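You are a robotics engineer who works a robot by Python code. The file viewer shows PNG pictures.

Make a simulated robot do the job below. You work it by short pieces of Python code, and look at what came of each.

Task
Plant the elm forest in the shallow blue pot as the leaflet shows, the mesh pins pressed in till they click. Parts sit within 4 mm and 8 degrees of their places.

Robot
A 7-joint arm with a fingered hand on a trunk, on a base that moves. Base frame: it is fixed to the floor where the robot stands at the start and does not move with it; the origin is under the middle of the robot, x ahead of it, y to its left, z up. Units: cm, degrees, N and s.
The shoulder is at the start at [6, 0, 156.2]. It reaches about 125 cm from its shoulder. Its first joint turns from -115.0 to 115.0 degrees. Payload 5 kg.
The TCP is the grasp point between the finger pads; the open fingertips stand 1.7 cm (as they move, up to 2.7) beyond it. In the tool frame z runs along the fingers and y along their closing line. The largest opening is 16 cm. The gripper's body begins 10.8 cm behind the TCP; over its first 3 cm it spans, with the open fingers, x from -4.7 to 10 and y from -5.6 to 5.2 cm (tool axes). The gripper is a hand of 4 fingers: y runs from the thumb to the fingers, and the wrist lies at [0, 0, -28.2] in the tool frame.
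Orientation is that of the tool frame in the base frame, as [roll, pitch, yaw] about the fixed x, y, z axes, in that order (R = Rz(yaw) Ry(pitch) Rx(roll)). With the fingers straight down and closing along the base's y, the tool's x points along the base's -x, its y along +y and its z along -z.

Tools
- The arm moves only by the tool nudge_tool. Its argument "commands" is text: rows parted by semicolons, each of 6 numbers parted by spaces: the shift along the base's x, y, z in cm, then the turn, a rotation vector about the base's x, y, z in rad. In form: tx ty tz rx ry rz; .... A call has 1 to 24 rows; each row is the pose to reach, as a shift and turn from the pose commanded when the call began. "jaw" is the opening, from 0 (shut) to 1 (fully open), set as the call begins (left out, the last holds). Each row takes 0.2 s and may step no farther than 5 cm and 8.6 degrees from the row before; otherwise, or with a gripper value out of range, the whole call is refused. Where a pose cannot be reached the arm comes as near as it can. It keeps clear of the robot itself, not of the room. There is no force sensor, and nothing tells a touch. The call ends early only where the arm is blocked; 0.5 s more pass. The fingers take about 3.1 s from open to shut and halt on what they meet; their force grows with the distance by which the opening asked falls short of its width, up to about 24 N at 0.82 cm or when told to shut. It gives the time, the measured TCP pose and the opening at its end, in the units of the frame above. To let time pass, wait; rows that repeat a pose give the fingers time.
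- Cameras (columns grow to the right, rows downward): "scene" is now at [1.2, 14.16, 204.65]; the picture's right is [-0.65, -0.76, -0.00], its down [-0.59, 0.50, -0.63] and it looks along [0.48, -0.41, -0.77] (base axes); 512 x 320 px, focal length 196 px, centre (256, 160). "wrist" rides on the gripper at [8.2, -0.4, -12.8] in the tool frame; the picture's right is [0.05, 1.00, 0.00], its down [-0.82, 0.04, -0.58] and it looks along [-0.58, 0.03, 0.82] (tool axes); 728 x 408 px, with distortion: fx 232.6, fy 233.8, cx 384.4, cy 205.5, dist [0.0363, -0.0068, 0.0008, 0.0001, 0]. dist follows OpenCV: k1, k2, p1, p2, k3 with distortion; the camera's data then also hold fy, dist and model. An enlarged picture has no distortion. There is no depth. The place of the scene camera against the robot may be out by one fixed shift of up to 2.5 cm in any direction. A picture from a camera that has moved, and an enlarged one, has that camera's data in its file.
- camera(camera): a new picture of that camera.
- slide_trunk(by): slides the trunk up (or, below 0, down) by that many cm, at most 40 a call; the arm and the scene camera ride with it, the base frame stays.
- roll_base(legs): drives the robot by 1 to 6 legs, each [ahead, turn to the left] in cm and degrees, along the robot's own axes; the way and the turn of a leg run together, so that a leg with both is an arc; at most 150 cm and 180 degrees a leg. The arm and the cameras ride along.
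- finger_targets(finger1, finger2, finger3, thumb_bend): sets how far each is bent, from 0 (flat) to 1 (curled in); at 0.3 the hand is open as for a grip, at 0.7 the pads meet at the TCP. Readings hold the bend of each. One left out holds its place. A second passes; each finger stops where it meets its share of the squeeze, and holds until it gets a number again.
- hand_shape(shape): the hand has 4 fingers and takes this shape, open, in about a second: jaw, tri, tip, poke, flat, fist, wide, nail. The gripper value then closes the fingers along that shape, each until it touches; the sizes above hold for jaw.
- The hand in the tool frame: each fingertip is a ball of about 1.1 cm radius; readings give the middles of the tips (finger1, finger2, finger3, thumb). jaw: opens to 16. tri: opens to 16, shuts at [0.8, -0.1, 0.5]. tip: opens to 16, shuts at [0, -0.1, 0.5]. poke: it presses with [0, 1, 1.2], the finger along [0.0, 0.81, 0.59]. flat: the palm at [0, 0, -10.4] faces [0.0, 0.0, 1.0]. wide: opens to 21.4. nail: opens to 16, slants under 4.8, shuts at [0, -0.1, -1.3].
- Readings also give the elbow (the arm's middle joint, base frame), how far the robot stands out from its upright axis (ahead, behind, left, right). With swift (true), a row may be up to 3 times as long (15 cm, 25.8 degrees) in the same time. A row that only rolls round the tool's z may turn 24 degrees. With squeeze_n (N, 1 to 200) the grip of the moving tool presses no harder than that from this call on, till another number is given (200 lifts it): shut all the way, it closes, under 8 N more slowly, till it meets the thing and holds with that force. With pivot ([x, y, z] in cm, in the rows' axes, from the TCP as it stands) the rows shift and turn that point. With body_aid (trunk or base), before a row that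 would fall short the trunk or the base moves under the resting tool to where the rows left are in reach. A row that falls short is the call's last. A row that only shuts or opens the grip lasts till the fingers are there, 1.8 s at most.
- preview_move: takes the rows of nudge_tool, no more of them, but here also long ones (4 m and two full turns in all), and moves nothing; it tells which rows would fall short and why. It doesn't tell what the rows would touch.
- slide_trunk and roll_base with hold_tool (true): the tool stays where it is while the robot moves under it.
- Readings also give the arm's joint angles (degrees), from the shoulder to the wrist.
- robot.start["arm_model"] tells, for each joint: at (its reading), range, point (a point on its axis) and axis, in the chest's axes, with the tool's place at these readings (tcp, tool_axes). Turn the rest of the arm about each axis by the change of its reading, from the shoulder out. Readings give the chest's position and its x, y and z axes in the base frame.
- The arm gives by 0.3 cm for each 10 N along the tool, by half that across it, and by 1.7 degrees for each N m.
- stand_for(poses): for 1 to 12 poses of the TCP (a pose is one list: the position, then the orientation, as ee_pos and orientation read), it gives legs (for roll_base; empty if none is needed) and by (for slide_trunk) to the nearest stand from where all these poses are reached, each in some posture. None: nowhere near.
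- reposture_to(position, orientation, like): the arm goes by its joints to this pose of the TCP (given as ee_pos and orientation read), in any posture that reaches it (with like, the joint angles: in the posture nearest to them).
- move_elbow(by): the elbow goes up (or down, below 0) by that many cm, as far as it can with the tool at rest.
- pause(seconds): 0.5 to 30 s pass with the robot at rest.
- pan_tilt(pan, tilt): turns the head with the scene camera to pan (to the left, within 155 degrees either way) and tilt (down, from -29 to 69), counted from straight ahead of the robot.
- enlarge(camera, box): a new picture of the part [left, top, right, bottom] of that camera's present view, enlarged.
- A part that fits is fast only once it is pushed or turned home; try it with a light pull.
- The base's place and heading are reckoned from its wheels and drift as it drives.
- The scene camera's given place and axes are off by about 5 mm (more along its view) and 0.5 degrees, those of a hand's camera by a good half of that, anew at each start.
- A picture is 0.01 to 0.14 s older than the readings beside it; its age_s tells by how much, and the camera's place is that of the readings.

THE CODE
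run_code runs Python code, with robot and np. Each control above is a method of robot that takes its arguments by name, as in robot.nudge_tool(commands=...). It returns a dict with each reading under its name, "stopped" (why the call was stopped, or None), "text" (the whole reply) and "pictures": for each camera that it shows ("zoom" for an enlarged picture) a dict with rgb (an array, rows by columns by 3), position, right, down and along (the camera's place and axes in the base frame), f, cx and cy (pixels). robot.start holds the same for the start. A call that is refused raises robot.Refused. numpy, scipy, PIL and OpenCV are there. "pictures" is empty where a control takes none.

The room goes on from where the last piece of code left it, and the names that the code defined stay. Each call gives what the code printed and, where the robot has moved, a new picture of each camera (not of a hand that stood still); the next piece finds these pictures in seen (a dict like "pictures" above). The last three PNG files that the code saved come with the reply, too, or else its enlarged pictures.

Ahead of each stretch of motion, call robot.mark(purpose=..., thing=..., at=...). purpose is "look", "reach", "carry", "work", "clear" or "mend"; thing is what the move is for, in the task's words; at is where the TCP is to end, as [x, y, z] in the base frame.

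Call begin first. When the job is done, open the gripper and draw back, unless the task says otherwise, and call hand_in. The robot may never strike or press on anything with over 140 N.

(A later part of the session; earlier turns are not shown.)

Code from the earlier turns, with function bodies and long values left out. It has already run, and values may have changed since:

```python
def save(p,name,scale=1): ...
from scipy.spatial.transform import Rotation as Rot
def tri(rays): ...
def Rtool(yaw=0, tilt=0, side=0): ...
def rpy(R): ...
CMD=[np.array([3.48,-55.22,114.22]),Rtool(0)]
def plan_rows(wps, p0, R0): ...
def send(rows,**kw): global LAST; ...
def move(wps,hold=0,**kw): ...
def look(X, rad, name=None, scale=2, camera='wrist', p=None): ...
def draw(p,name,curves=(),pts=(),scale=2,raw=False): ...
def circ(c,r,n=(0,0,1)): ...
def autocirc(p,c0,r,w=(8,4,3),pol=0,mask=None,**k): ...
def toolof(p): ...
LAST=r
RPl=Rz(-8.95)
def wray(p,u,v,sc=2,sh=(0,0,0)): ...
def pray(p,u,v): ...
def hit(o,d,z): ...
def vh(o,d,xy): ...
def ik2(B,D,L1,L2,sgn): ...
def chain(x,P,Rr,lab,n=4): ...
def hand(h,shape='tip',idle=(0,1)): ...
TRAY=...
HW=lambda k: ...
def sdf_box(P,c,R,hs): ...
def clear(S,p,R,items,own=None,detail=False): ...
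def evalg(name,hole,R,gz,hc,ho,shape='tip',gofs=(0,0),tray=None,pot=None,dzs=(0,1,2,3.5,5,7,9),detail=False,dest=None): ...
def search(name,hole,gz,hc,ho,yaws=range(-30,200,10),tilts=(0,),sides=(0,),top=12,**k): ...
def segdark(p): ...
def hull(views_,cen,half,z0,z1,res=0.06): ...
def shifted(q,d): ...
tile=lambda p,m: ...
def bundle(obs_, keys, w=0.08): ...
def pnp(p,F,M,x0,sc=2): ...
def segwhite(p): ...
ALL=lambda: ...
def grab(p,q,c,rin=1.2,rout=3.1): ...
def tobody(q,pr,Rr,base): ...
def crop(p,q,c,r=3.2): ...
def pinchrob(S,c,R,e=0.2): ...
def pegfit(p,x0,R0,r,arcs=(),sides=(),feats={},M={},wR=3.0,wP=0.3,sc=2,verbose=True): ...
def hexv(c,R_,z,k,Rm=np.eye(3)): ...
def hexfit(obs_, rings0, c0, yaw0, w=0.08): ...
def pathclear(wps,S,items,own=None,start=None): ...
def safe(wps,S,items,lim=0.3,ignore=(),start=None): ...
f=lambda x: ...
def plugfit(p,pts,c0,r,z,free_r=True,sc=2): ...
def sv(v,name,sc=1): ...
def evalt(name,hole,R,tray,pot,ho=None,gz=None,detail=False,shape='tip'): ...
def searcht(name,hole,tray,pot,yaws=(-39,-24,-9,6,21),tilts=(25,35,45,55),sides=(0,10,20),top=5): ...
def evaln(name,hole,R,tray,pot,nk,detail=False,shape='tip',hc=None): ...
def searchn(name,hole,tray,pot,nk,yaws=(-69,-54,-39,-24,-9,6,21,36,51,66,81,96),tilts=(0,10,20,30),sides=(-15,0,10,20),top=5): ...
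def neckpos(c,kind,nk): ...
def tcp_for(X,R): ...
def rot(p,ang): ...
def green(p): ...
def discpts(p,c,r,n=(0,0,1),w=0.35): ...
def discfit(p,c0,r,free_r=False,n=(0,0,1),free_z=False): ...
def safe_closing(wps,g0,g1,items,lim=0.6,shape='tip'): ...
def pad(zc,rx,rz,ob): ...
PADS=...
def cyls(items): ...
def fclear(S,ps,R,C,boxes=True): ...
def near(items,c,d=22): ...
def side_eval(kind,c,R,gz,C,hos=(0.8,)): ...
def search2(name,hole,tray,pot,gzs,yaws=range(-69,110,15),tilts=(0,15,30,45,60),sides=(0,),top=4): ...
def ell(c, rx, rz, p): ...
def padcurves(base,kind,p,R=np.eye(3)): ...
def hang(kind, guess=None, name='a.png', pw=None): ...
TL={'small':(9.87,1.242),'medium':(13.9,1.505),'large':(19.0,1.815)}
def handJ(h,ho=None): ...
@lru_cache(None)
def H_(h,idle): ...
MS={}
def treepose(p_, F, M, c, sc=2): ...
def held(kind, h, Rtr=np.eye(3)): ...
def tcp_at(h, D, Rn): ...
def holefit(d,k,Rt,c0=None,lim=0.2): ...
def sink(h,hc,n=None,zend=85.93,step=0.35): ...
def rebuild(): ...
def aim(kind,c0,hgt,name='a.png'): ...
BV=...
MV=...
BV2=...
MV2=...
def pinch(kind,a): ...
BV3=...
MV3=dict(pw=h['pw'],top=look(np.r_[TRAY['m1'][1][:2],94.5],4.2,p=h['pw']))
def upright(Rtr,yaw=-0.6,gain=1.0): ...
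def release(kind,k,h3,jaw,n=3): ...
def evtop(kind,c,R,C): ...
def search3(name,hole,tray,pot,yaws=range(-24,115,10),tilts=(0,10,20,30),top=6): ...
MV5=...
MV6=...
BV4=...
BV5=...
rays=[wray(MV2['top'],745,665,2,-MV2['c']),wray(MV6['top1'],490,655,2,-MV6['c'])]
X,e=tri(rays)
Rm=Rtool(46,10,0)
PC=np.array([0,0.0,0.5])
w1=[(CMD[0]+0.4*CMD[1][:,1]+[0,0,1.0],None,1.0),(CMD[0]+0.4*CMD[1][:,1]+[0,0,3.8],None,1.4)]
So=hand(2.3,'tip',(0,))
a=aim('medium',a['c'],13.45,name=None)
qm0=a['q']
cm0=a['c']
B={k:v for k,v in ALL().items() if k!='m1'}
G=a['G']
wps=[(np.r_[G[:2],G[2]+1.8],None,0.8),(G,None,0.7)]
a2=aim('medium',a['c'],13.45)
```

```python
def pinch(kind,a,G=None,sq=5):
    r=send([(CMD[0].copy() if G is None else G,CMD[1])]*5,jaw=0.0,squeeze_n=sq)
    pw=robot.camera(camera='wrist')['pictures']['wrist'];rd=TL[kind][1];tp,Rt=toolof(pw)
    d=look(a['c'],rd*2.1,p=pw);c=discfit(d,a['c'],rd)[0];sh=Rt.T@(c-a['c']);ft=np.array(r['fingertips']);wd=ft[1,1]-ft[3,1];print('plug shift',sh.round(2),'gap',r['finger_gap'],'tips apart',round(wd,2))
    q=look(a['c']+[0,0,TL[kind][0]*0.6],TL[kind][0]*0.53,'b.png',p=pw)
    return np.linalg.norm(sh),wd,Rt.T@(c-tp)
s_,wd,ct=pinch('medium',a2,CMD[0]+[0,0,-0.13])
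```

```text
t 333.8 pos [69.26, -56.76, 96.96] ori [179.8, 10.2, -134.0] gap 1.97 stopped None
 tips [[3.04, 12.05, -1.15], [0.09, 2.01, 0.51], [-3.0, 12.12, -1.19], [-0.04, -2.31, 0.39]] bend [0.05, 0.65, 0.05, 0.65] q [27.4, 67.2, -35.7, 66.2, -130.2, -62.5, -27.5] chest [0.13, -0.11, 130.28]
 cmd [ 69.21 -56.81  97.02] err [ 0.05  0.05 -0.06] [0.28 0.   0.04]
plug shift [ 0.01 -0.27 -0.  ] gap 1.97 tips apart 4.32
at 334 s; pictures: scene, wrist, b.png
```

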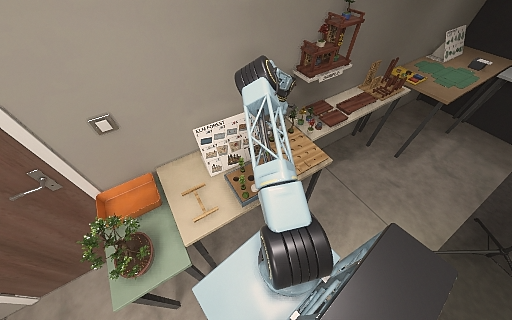

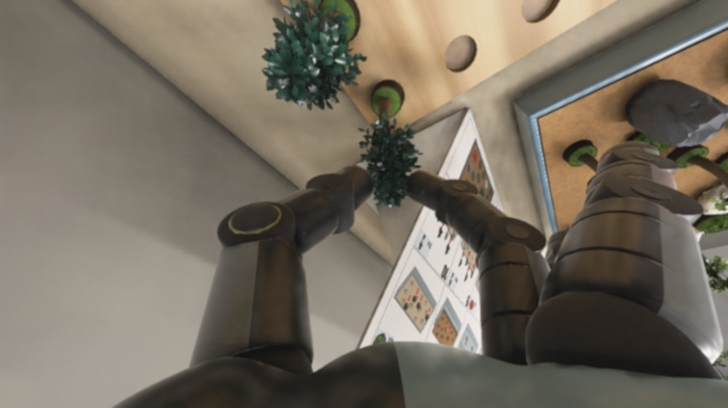

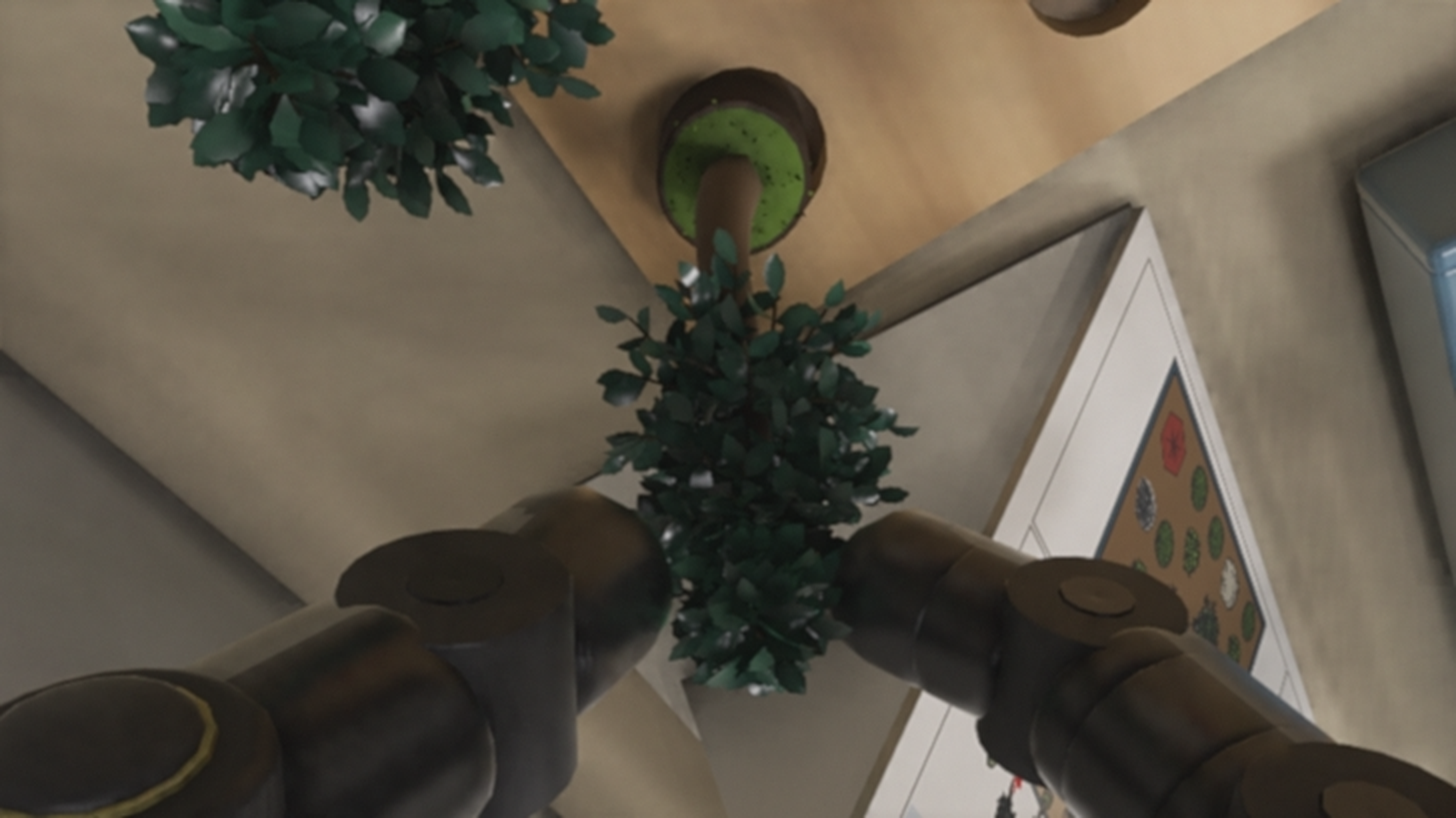

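```python
robot.mark(purpose='carry',thing='medium tree',at=list(HW('C')+[0,0,14.9]))
rows=[(CMD[0].copy(),CMD[1])]*4+plan_rows([(CMD[0]+[0,0,0.9],None,0.18)],*CMD)
r=send(rows)
h=hang('medium',guess=ct,name=None);print('before',ct.round(2))
q10=look(h['c']+[0,0,7.5],7.2,'b.png',p=h['pw'])
```

```text
t 336.1 pos [69.16, -56.63, 97.85] ori [179.8, 10.2, -134.0] gap 1.95 stopped None
 tips [[3.05, 9.97, 0.22], [0.09, 2.01, 0.51], [-3.04, 10.02, 0.18], [-0.04, -2.31, 0.39]] bend [0.23, 0.65, 0.23, 0.65] q [27.3, 66.6, -36.0, 66.3, -130.4, -63.1, -27.4] chest [0.12, -0.11, 130.28]
 cmd [ 69.21 -56.81  97.92] err [-0.05  0.18 -0.07] [0.28 0.   0.04]
disc [ 69.51 -56.86  84.16] in tool [ 2.31 -0.57 13.47] len 13.23 axis [-0.022  0.019  1.   ] lean 1.7 fit 0.005 60
before [ 2.33 -0.38 13.66]
at 336 s; pictures: scene, wrist, b.png
```

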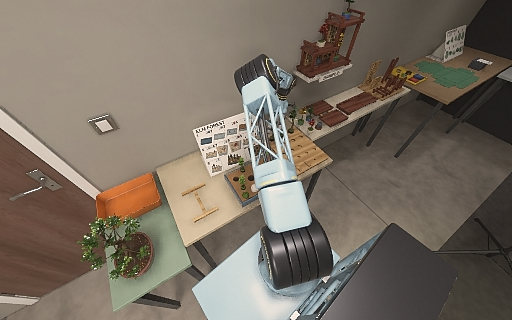

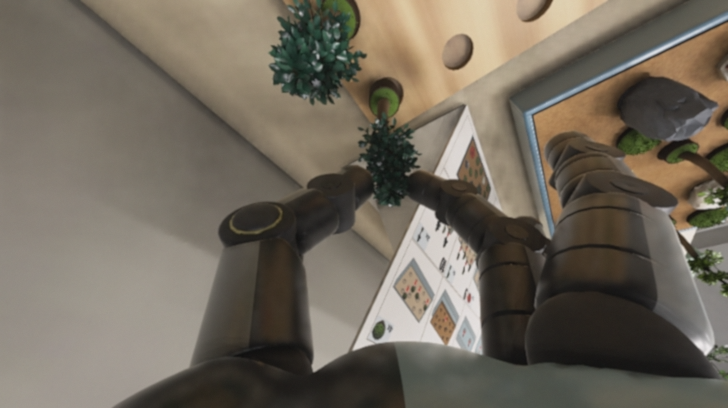

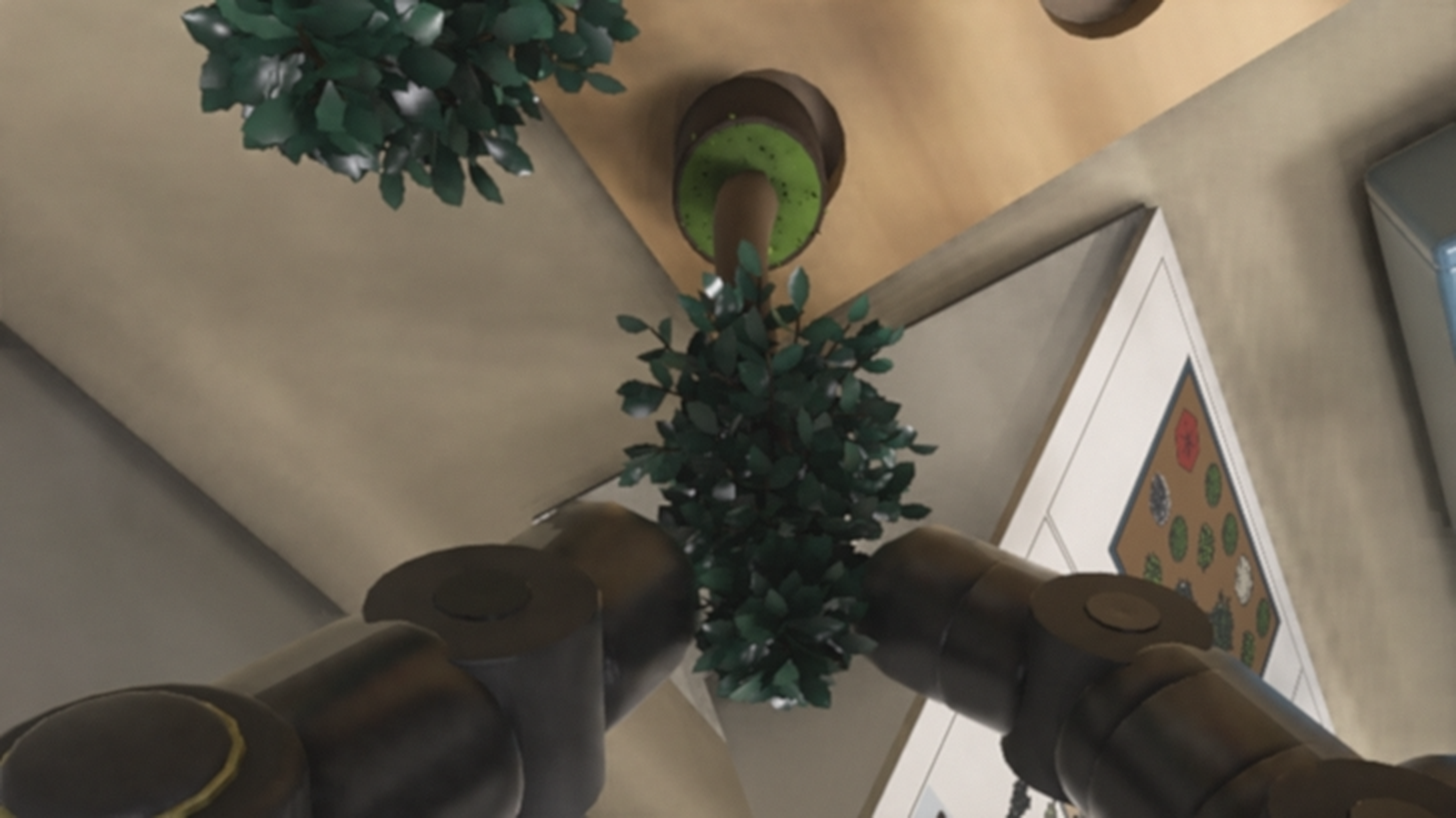

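```python
r=move([(CMD[0]+[0,0,0.9],None,0.25),(CMD[0]+[0,0,2.8],None,0.55)])
h=hang('medium',guess=h['ct'],name='a.png')
q10=look(h['c']+[0,0,7.5],7.2,'b.png',p=h['pw'])
```

```text
t 337.9 pos [69.05, -56.86, 100.68] ori [179.9, 10.2, -134.0] gap 1.62 stopped None
 tips [[3.01, 10.99, -0.35], [0.03, 1.71, 0.59], [-3.03, 11.0, -0.4], [-0.01, -2.1, 0.43]] bend [0.14, 0.67, 0.14, 0.65] q [26.8, 64.8, -36.9, 66.8, -131.0, -64.5, -27.0] chest [0.11, -0.1, 130.28]
 cmd [ 69.21 -56.81 100.72] err [-0.16 -0.05 -0.04] [ 0.21 -0.07  0.02]
Traceback (most recent call last):
  File "code258", line 2, in <module>
    h=hang('medium',guess=h['ct'],name='a.png')
  File "code223", line 13, in hang
    n=(P-c)/np.linalg.norm(P-c);c,_,e,k=discfit(d,c,rd,free_z=True,n=n)
                                        ~~~~~~~^^^^^^^^^^^^^^^^^^^^^^^^
  File "code210", line 16, in discfit
    P=discpts(p,c,r,n,w);c,_,r,e=fitcirc(p,P,c,r,z=None if free_z else c0[2],free_r=free_r,n0=n)
                                 ~~~~~~~^^^^^^^^^^^^^^^^^^^^^^^^^^^^^^^^^^^^^^^^^^^^^^^^^^^^^^^^
  File "code24", line 20, in fitcirc
    q=fix(p);R=[ray(q,u,v) for u,v in pts];O=R[0][0];D=np.array([a[1] for a in R])
                                             ~^^^
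IndexError: list index out of range
at 338 s; pictures: scene, wrist, 1346_zoom.png
```

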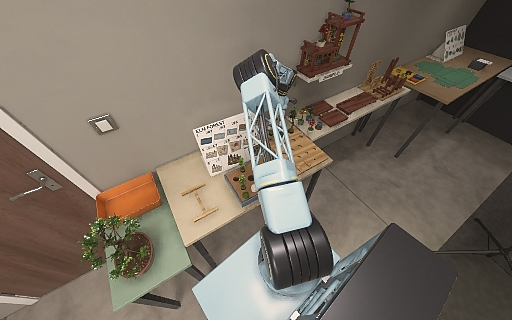

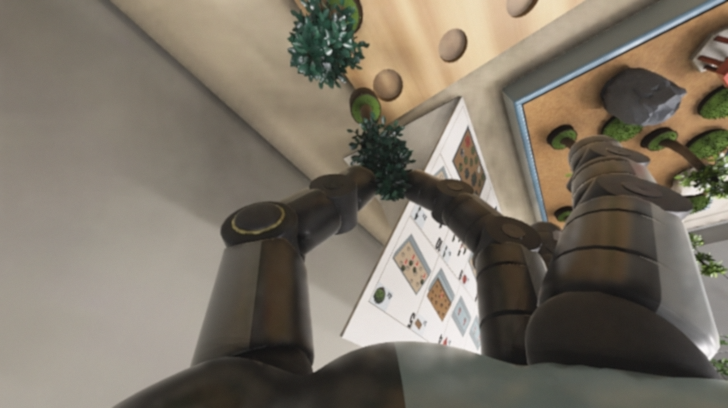

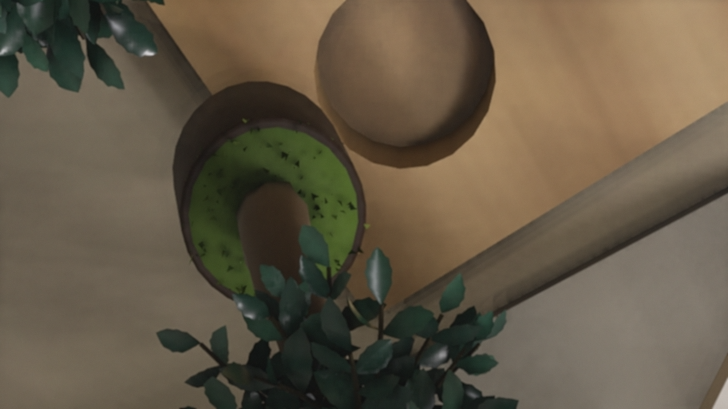

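```python
z=robot.camera(camera='wrist');pw=z['pictures']['wrist'];print(z['text'][:600])
tp,Rt=toolof(pw)
qq=look(tp+Rt@[1.0,-1,6],7.2,'a.png',p=pw)
q2_=look(tp+Rt@[0,0,1],3.0,'b.png',p=pw)
sc=look([70,-58,92],10,'c.png',3,camera='scene')
```

```text
taken
at 338 s; pictures: a.png, b.png, c.png
```

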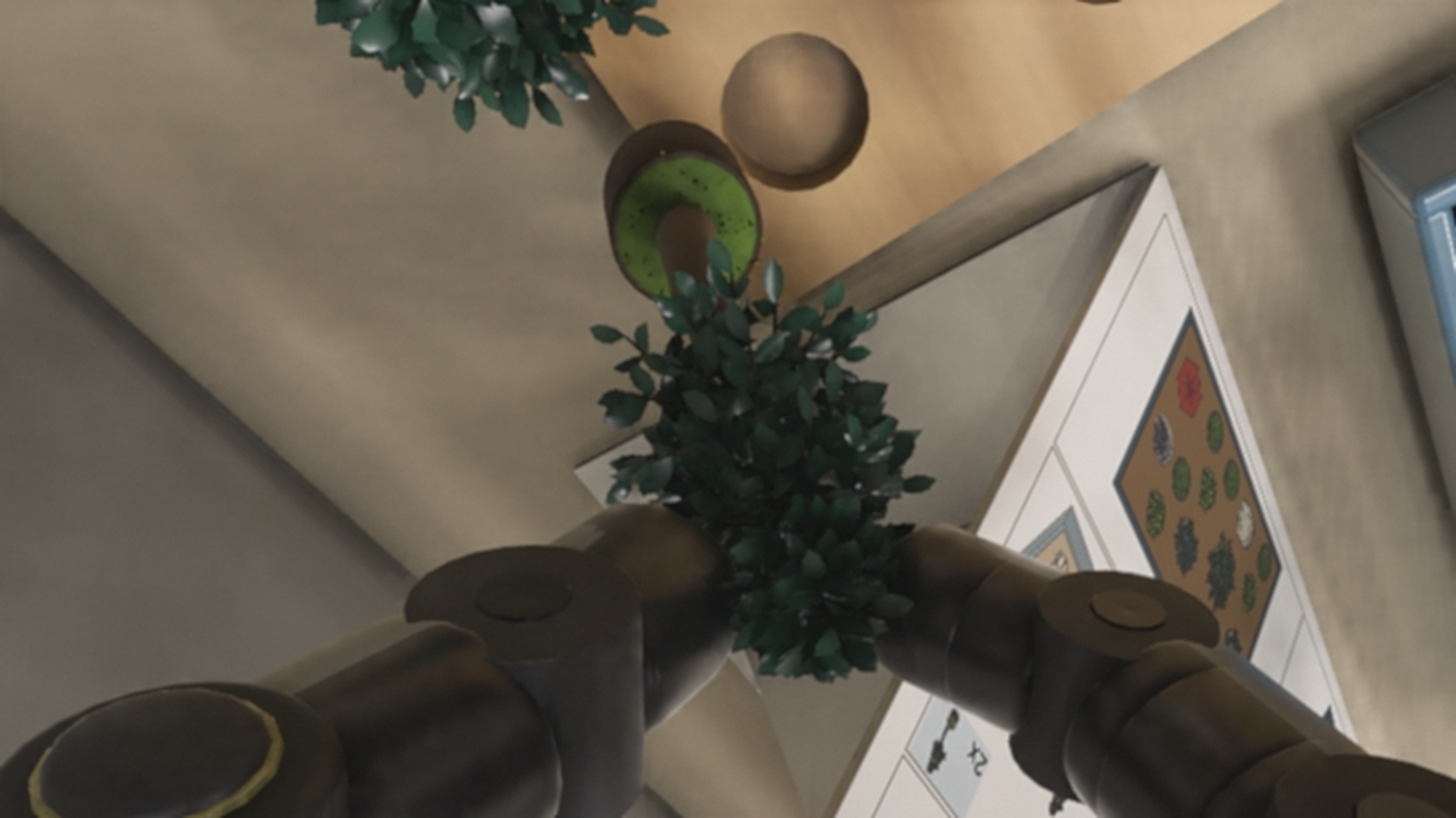

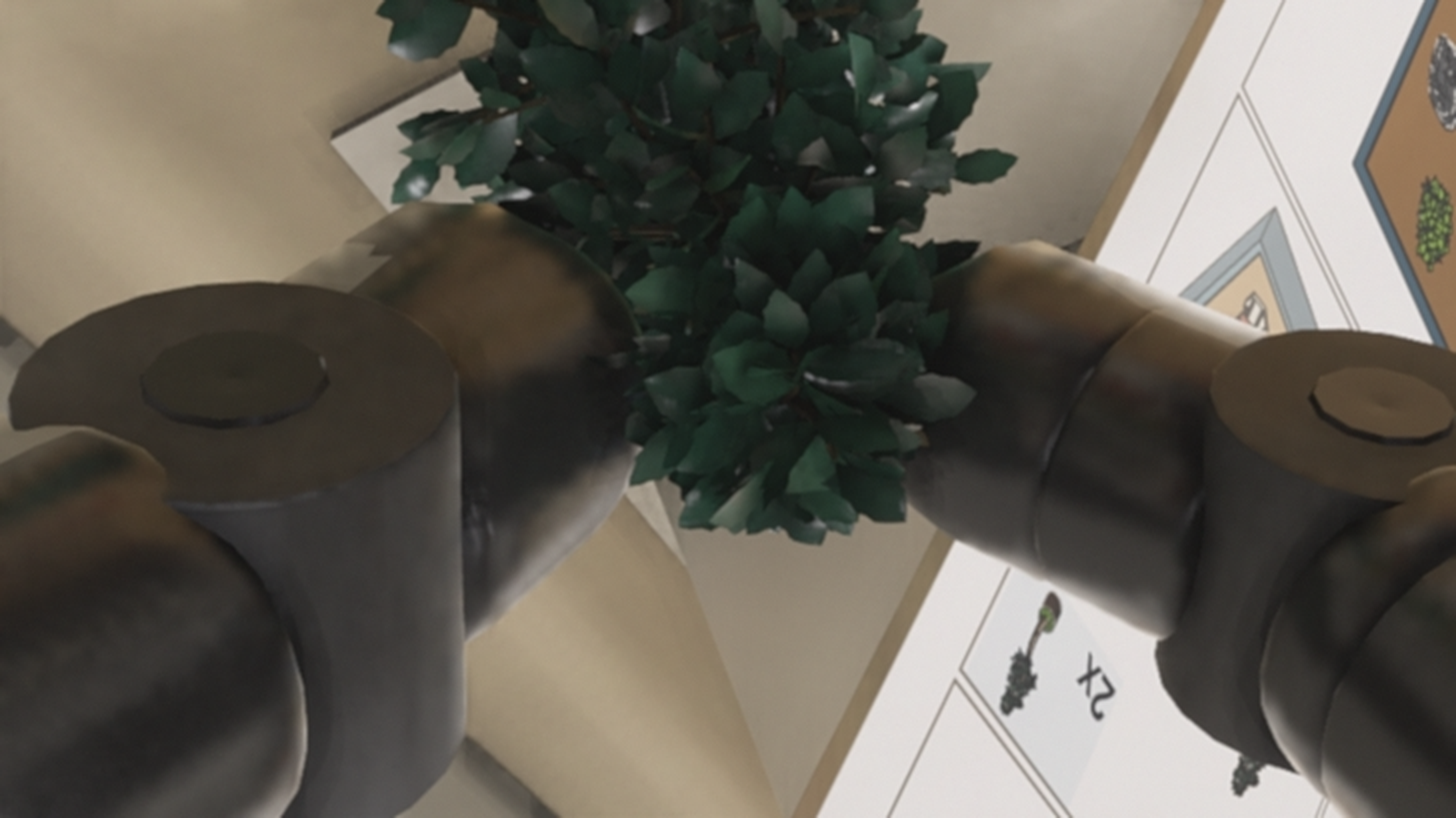

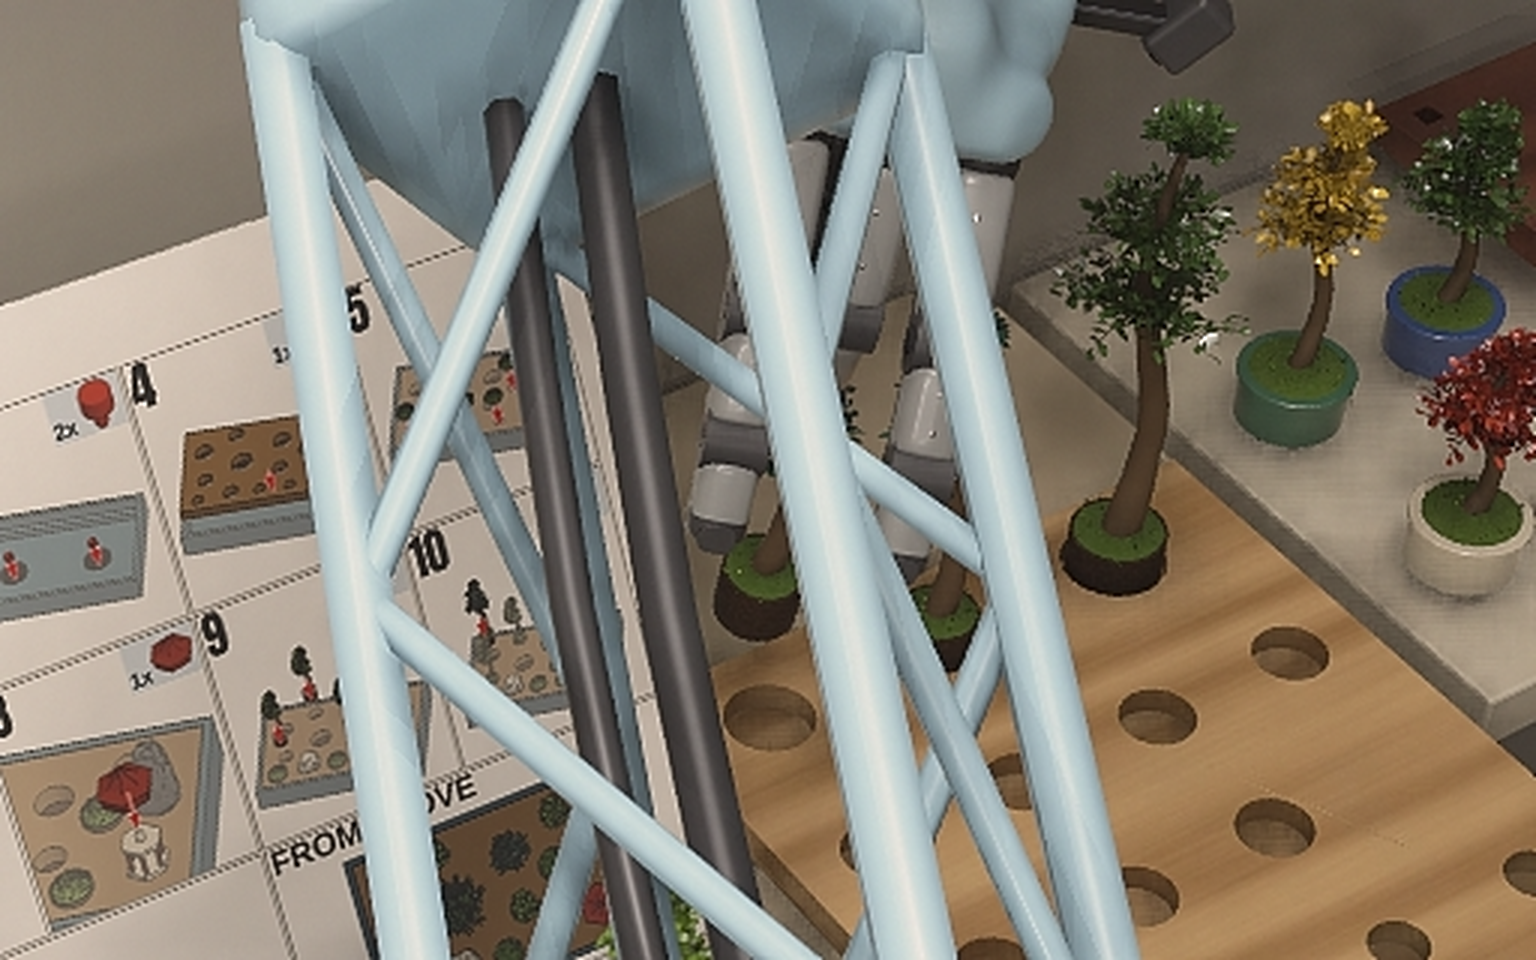

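```python
cMV3=MV['c']+np.array([-0.12,-0.02,-0.1])
obsM=[(qm0,cm0,{'M1':(603,305),'M2':(730,223),'M3':(785,248),'M4':(850,275),'M5':(930,433),'M6':(914,488)}),
      (a2['q'],a2['c'],{'M1':(604,311),'M2':(728,234),'M3':(783,259),'M4':(850,286),'M5':(925,435),'M6':(914,500)}),
      (MV['top'],discfit(MV['disc'],MV['c'],1.516,free_z=True)[0],{'M1':(543,101),'M3':(778,12),'M4':(875,38),'M5':(1055,198),'M6':(1002,360)}),
      (MV2['top'],discfit(MV2['disc'],MV2['c'],1.516,free_z=True)[0],{'M1':(531,51),'M5':(1059,150),'M6':(1011,345)})]
MM={}
for k in ['M1','M2','M3','M4','M5','M6']:
    X,e=tri([wray(p_,*F[k],2,-b) for p_,b,F in obsM if k in F]);MM[k]=X;print(k,X.round(2),np.round(e,2))
MM['T']=np.array([-0.05,-0.02,13.97])
treepose(a2['q'],obsM[1][2],MM,a2['c'])
o,dv=wray(qq,685,225);g=o+dv*(86.9-o[2])/dv[2];dd=look(g,3.2,p=pw)
n0=tp+Rt@[0,0,0]-g;n0/=np.linalg.norm(n0)
c=discfit(dd,g,1.512,free_z=True,n=n0)[0];print('disc',c.round(2),(Rt.T@(c-tp)).round(2),n0.round(3))
F={'M1':(590,328),'M2':(714,238),'M3':(772,258),'M4':(840,281),'M6':(934,482)}
Rtr=treepose(qq,F,MM,c)
print('top pad in tool',(Rt.T@(c+Rtr@MM['T']-tp)).round(2),'axis in tool',(Rt.T@Rtr[:,2]).round(3))
draw(q2_,'a.png',padcurves(c-1.5*Rtr[:,2],'medium',q2_,Rtr)+[circ(tp+Rt@t,1.1,tp+Rt@t-q2_['position']) for t in np.array(LAST['fingertips'])[[1,3]]],[c+Rtr@MM['T']])
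draw(qq,'b.png',[circ(c,1.512,Rtr[:,2]),circ(c-2.5*Rtr[:,2],1.63,Rtr[:,2])],[c+Rtr@MM[k] for k in MM])
```

```text
M1 [ 0.92 -2.44  8.01] [0.01 0.01 0.02 0.01]
M2 [-1.37 -2.06  7.95] [0.01 0.01]
M3 [-1.81 -1.3   8.17] [0.01 0.01 0.  ]
M4 [-2.37 -0.44  8.47] [0.01 0.02 0.02]
M5 [-1.77  2.48  8.51] [0.02 0.02 0.01 0.02]
M6 [-1.71  1.71 11.08] [0.01 0.03 0.03 0.01]
tree rpy [-0.  -0.  -0.1] axis [-0.  0.  1.] res 0.26 dd -0.03
disc [ 71.22 -57.92  87.3 ] [ 1.63 -2.46 13.13] [-0.165  0.088  0.982]
tree rpy [ -2.3 -11.4  -0.5] axis [-0.197  0.041  0.98 ] res 0.26 dd 0.05
top pad in tool [ 0.75 -0.02 -0.6 ] axis in tool [-0.067  0.173 -0.983]
at 338 s; pictures: a.png, b.png
```

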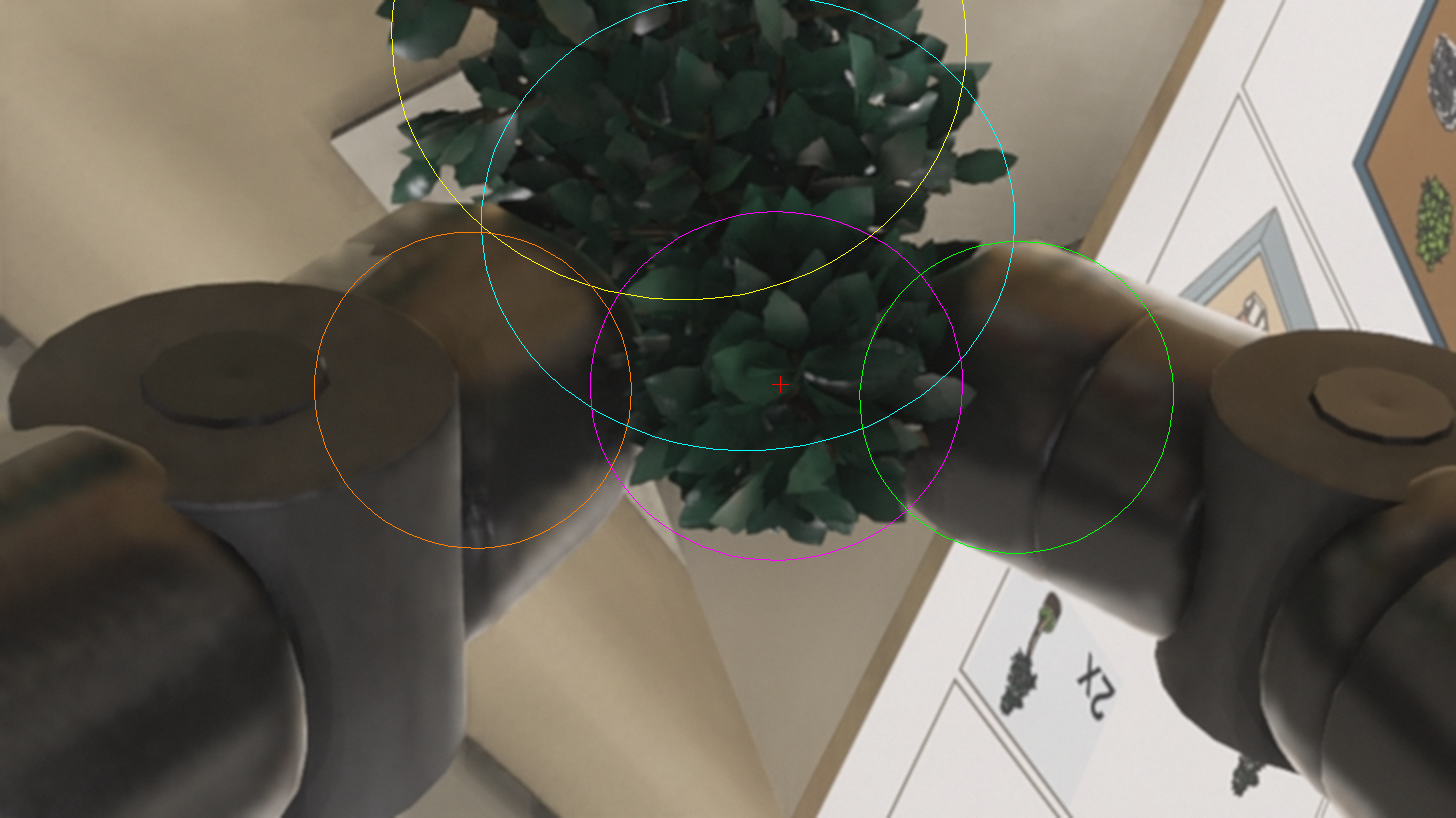

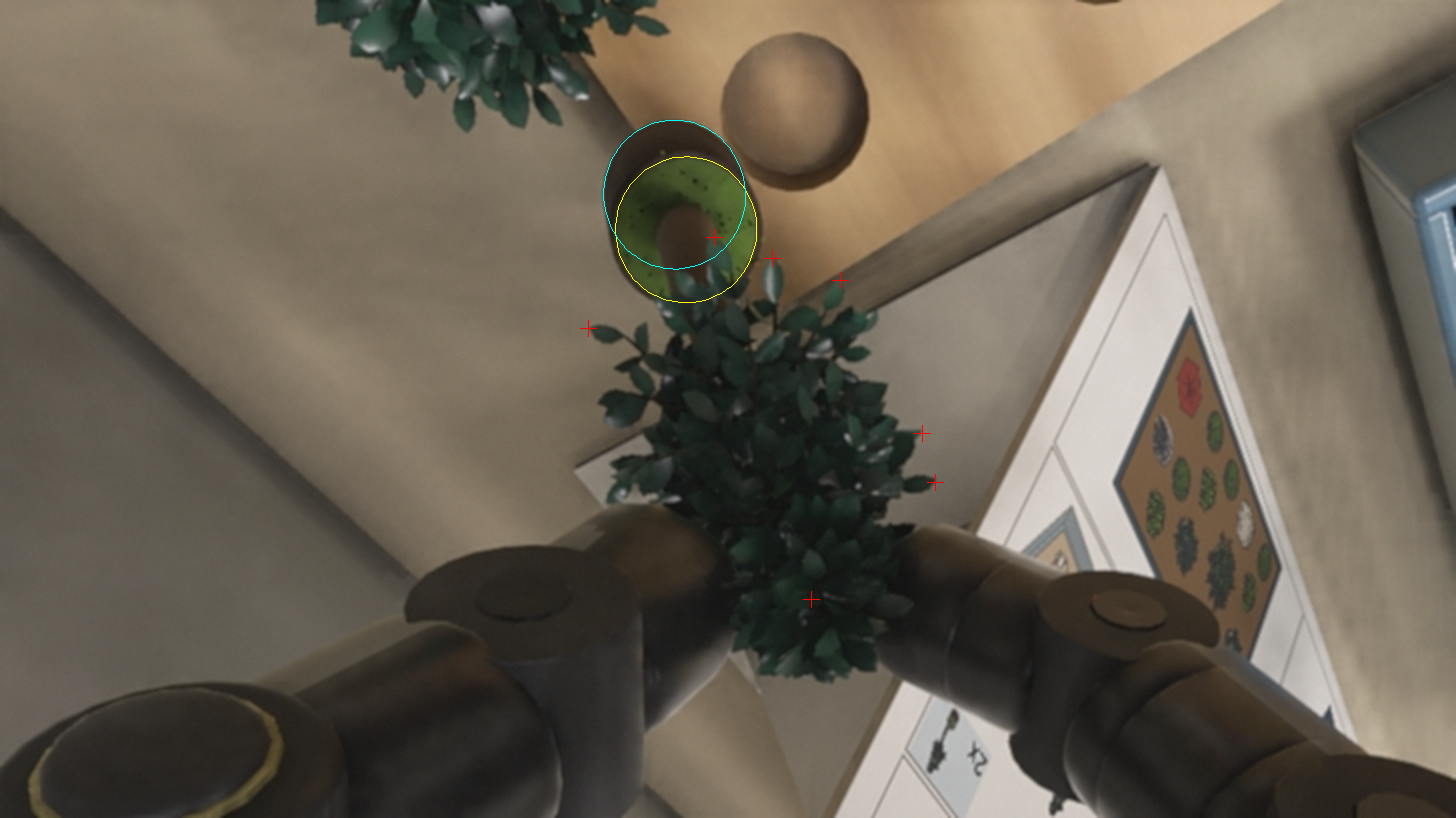

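```python
h=dict(pw=pw,c=c,tp=tp,Rt=Rt,ct=Rt.T@(c-tp),n=Rtr[:,2]);Rin0=Rt.T@Rtr
Rn=upright(Rtr);print(rpy(Rn).round(1))
S=np.vstack([hand(0.85),held('medium',h,Rtr)])
items={k:v for k,v in ALL().items() if k!='m1'}
robot.mark(purpose='mend',thing='medium tree',at=list(tcp_at(h,[69.3,-56.73,85.0],Rn)))
rows=[]
for s in (0.06,0.2,0.38,0.57,0.75,0.9,0.98,1.0):
    Rs=Rot.from_rotvec(s*Rot.from_matrix(Rn@CMD[1].T).as_rotvec()).as_matrix()@CMD[1]
    rows.append((tcp_at(h,c+(np.array([69.3,-56.73,85.0])-c)*np.array([s,s,s*s]),Rs),Rs))
for p_,R_ in rows[::3]+rows[-1:]: print(clear(S,p_,R_,items,None,True))
assert min(clear(S,p_,R_,items,None,True)[0][0] for p_,R_ in rows)>0.4
r=send(rows)
def hang2(kind,h,M,keys,name='b.png'):
    # held tree again, with the last in-hand pose as the guess
    pw=robot.camera(camera='wrist')['pictures']['wrist'];tp,Rt=toolof(pw);rd=TL[kind][1]
    g=tp+Rt@h['ct'];n=Rt@h['Rt'].T@h['n'];d=look(g,rd*2.2,p=pw);c,_,e,k=discfit(d,g,rd,free_z=True,n=n)
    print('disc',c.round(2),'in tool',(Rt.T@(c-tp)).round(2),'was',h['ct'].round(2),'fit',round(e,3),k)
    q=look(c+n*TL[kind][0]*0.55,TL[kind][0]*0.54,p=pw)
    return dict(pw=pw,d=d,q=q,c=c,tp=tp,Rt=Rt,ct=Rt.T@(c-tp),n=n)
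save(robot.camera(camera='wrist')['pictures']['wrist'],'a.png',2)
h1=hang2('medium',h,MM,None)
draw(h1['q'],'b.png',[circ(h1['c'],1.512,h1['n'])],[h1['c']+h1['Rt']@Rin0@MM[k] for k in MM])
```

```text
[ 170.2    3.7 -135. ]
[(2.83, 'm2', 7), (2.93, 'tray', 7), (4.07, 'leaf', 7), (4.28, 'table', 7)]
[(2.28, 'tray', 7), (3.06, 'm2', 7), (3.63, 'table', 7), (3.67, 'leaf', 7)]
[(0.91, 'tray', 7), (2.26, 'table', 7), (3.34, 'm2', 7), (3.35, 'leaf', 7)]
[(0.82, 'tray', 7), (2.17, 'table', 7), (3.33, 'leaf', 7), (3.36, 'm2', 7)]
t 339.8 pos [69.98, -56.26, 98.71] ori [170.1, 3.8, -135.1] gap 1.63 stopped None
 tips [[3.01, 10.99, -0.35], [0.03, 1.71, 0.59], [-3.03, 11.0, -0.4], [0.0, -2.0, 0.36]] bend [0.14, 0.67, 0.14, 0.66] q [26.7, 72.7, -40.1, 52.7, -136.8, -76.9, -16.2] chest [0.12, -0.12, 130.28]
 cmd [ 69.94 -56.17  98.63] err [ 0.04 -0.09  0.08] [ 0.12 -0.01 -0.05]
disc [ 69.74 -56.38  85.21] in tool [ 1.16 -2.42 13.24] was [ 1.63 -2.46 13.13] fit 0.006 52
at 340 s; pictures: scene, wrist, a.png, b.png
```

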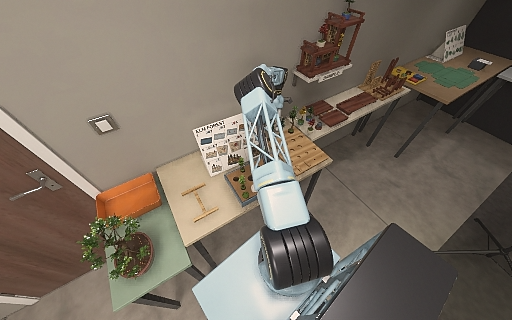

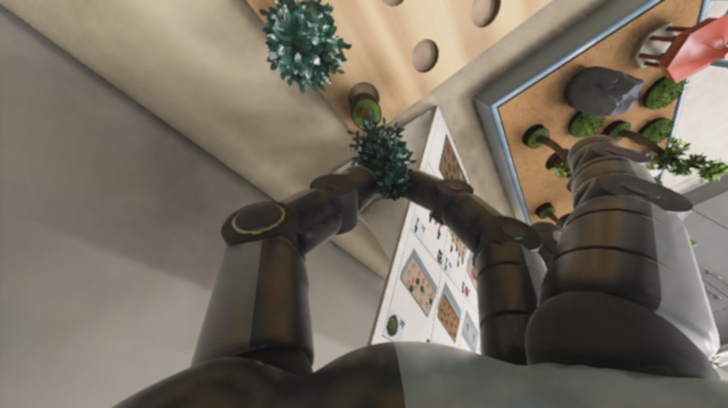

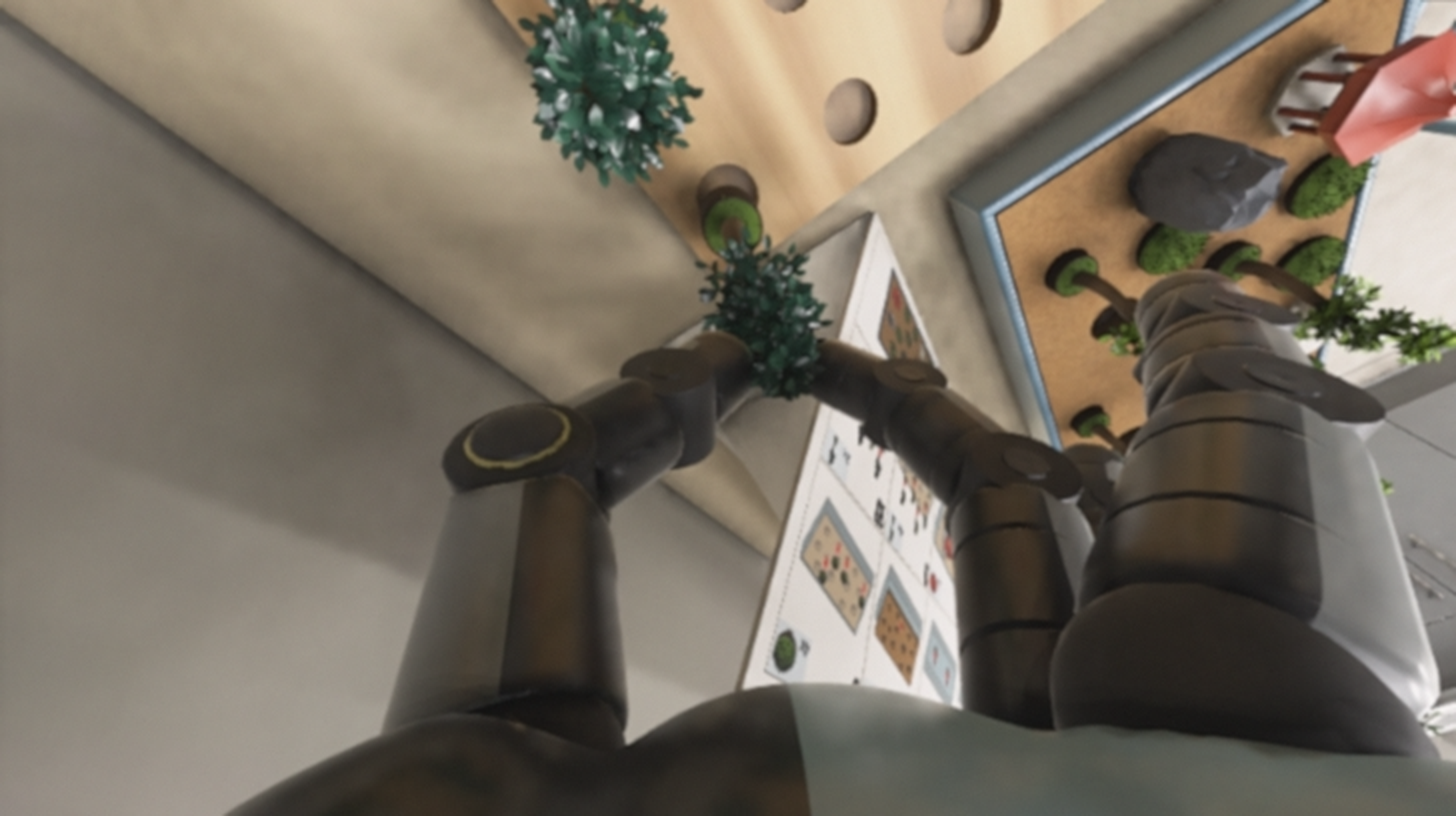

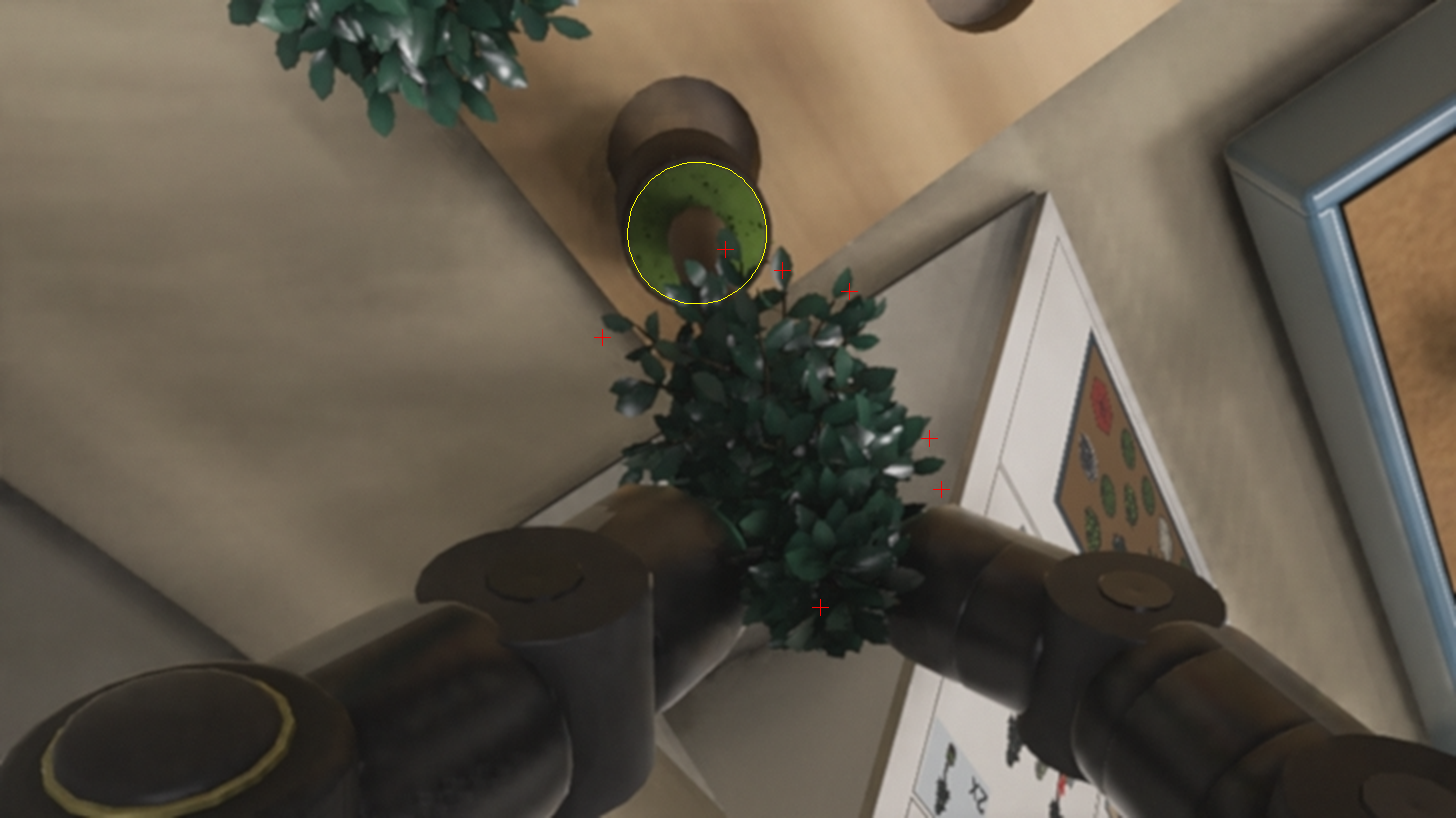

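```python
dd=look([69.3,-56.73,82.5],3.5,p=h1['pw'])
hc,_,hr,e=autocirc(dd,np.array([69.3,-56.73,81.65]),1.8,z=81.65,pol=1,free_r=False,mask=lambda D:(D@h1['Rt'][:,0])>0.1);print(hc.round(2),hr,e)
Rtr=treepose(h1['q'],{'M1':(601,315),'M2':(726,228),'M3':(781,247),'M4':(849,268),'M6':(944,464)},MM,h1['c'])
print('top pad in tool',(h1['Rt'].T@(h1['c']+Rtr@MM['T']-h1['tp'])).round(2))
b=h1['c']-2.4*Rtr[:,2];dxy=np.r_[hc[:2]-b[:2],0];print(dxy.round(2))
draw(dd,'a.png',[circ(hc,1.8),circ(b,1.63,Rtr[:,2])])
assert np.linalg.norm(dxy)<1.0 and np.linalg.norm(hc[:2]-[69.3,-56.73])<0.3
r=move([(CMD[0]+dxy+[0,0,-0.35],None,0.3),(CMD[0]+dxy+[0,0,83.2-h1['c'][2]],None,0.4)])
h1b=hang2('medium',h1,MM,None);save(h1b['q'],'b.png',2)
```

```text
[ 69.27 -56.75  81.65] 1.8 0.00928644619475516
tree rpy [ 1.7 -1.5 -1. ] axis [-0.027 -0.029  0.999] res 0.3 dd 0.02
top pad in tool [ 0.83 -0.   -0.51]
[-0.54 -0.44  0.  ]
t 341.5 pos [69.27, -56.59, 96.78] ori [170.1, 3.9, -135.1] gap 1.64 stopped None
 tips [[3.01, 10.99, -0.35], [-0.01, 1.8, 0.64], [-3.03, 11.0, -0.4], [0.0, -2.0, 0.36]] bend [0.14, 0.67, 0.14, 0.66] q [27.2, 74.0, -40.0, 52.6, -136.2, -75.9, -16.9] chest [0.1, -0.09, 130.29]
 cmd [ 69.4  -56.62  96.62] err [-0.13  0.03  0.16] [ 0.19 -0.08 -0.05]
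disc [ 69.29 -56.79  83.21] in tool [ 1.16 -2.4  13.24] was [ 1.16 -2.42 13.24] fit 0.007 56
at 341 s; pictures: scene, wrist, a.png, b.png
```

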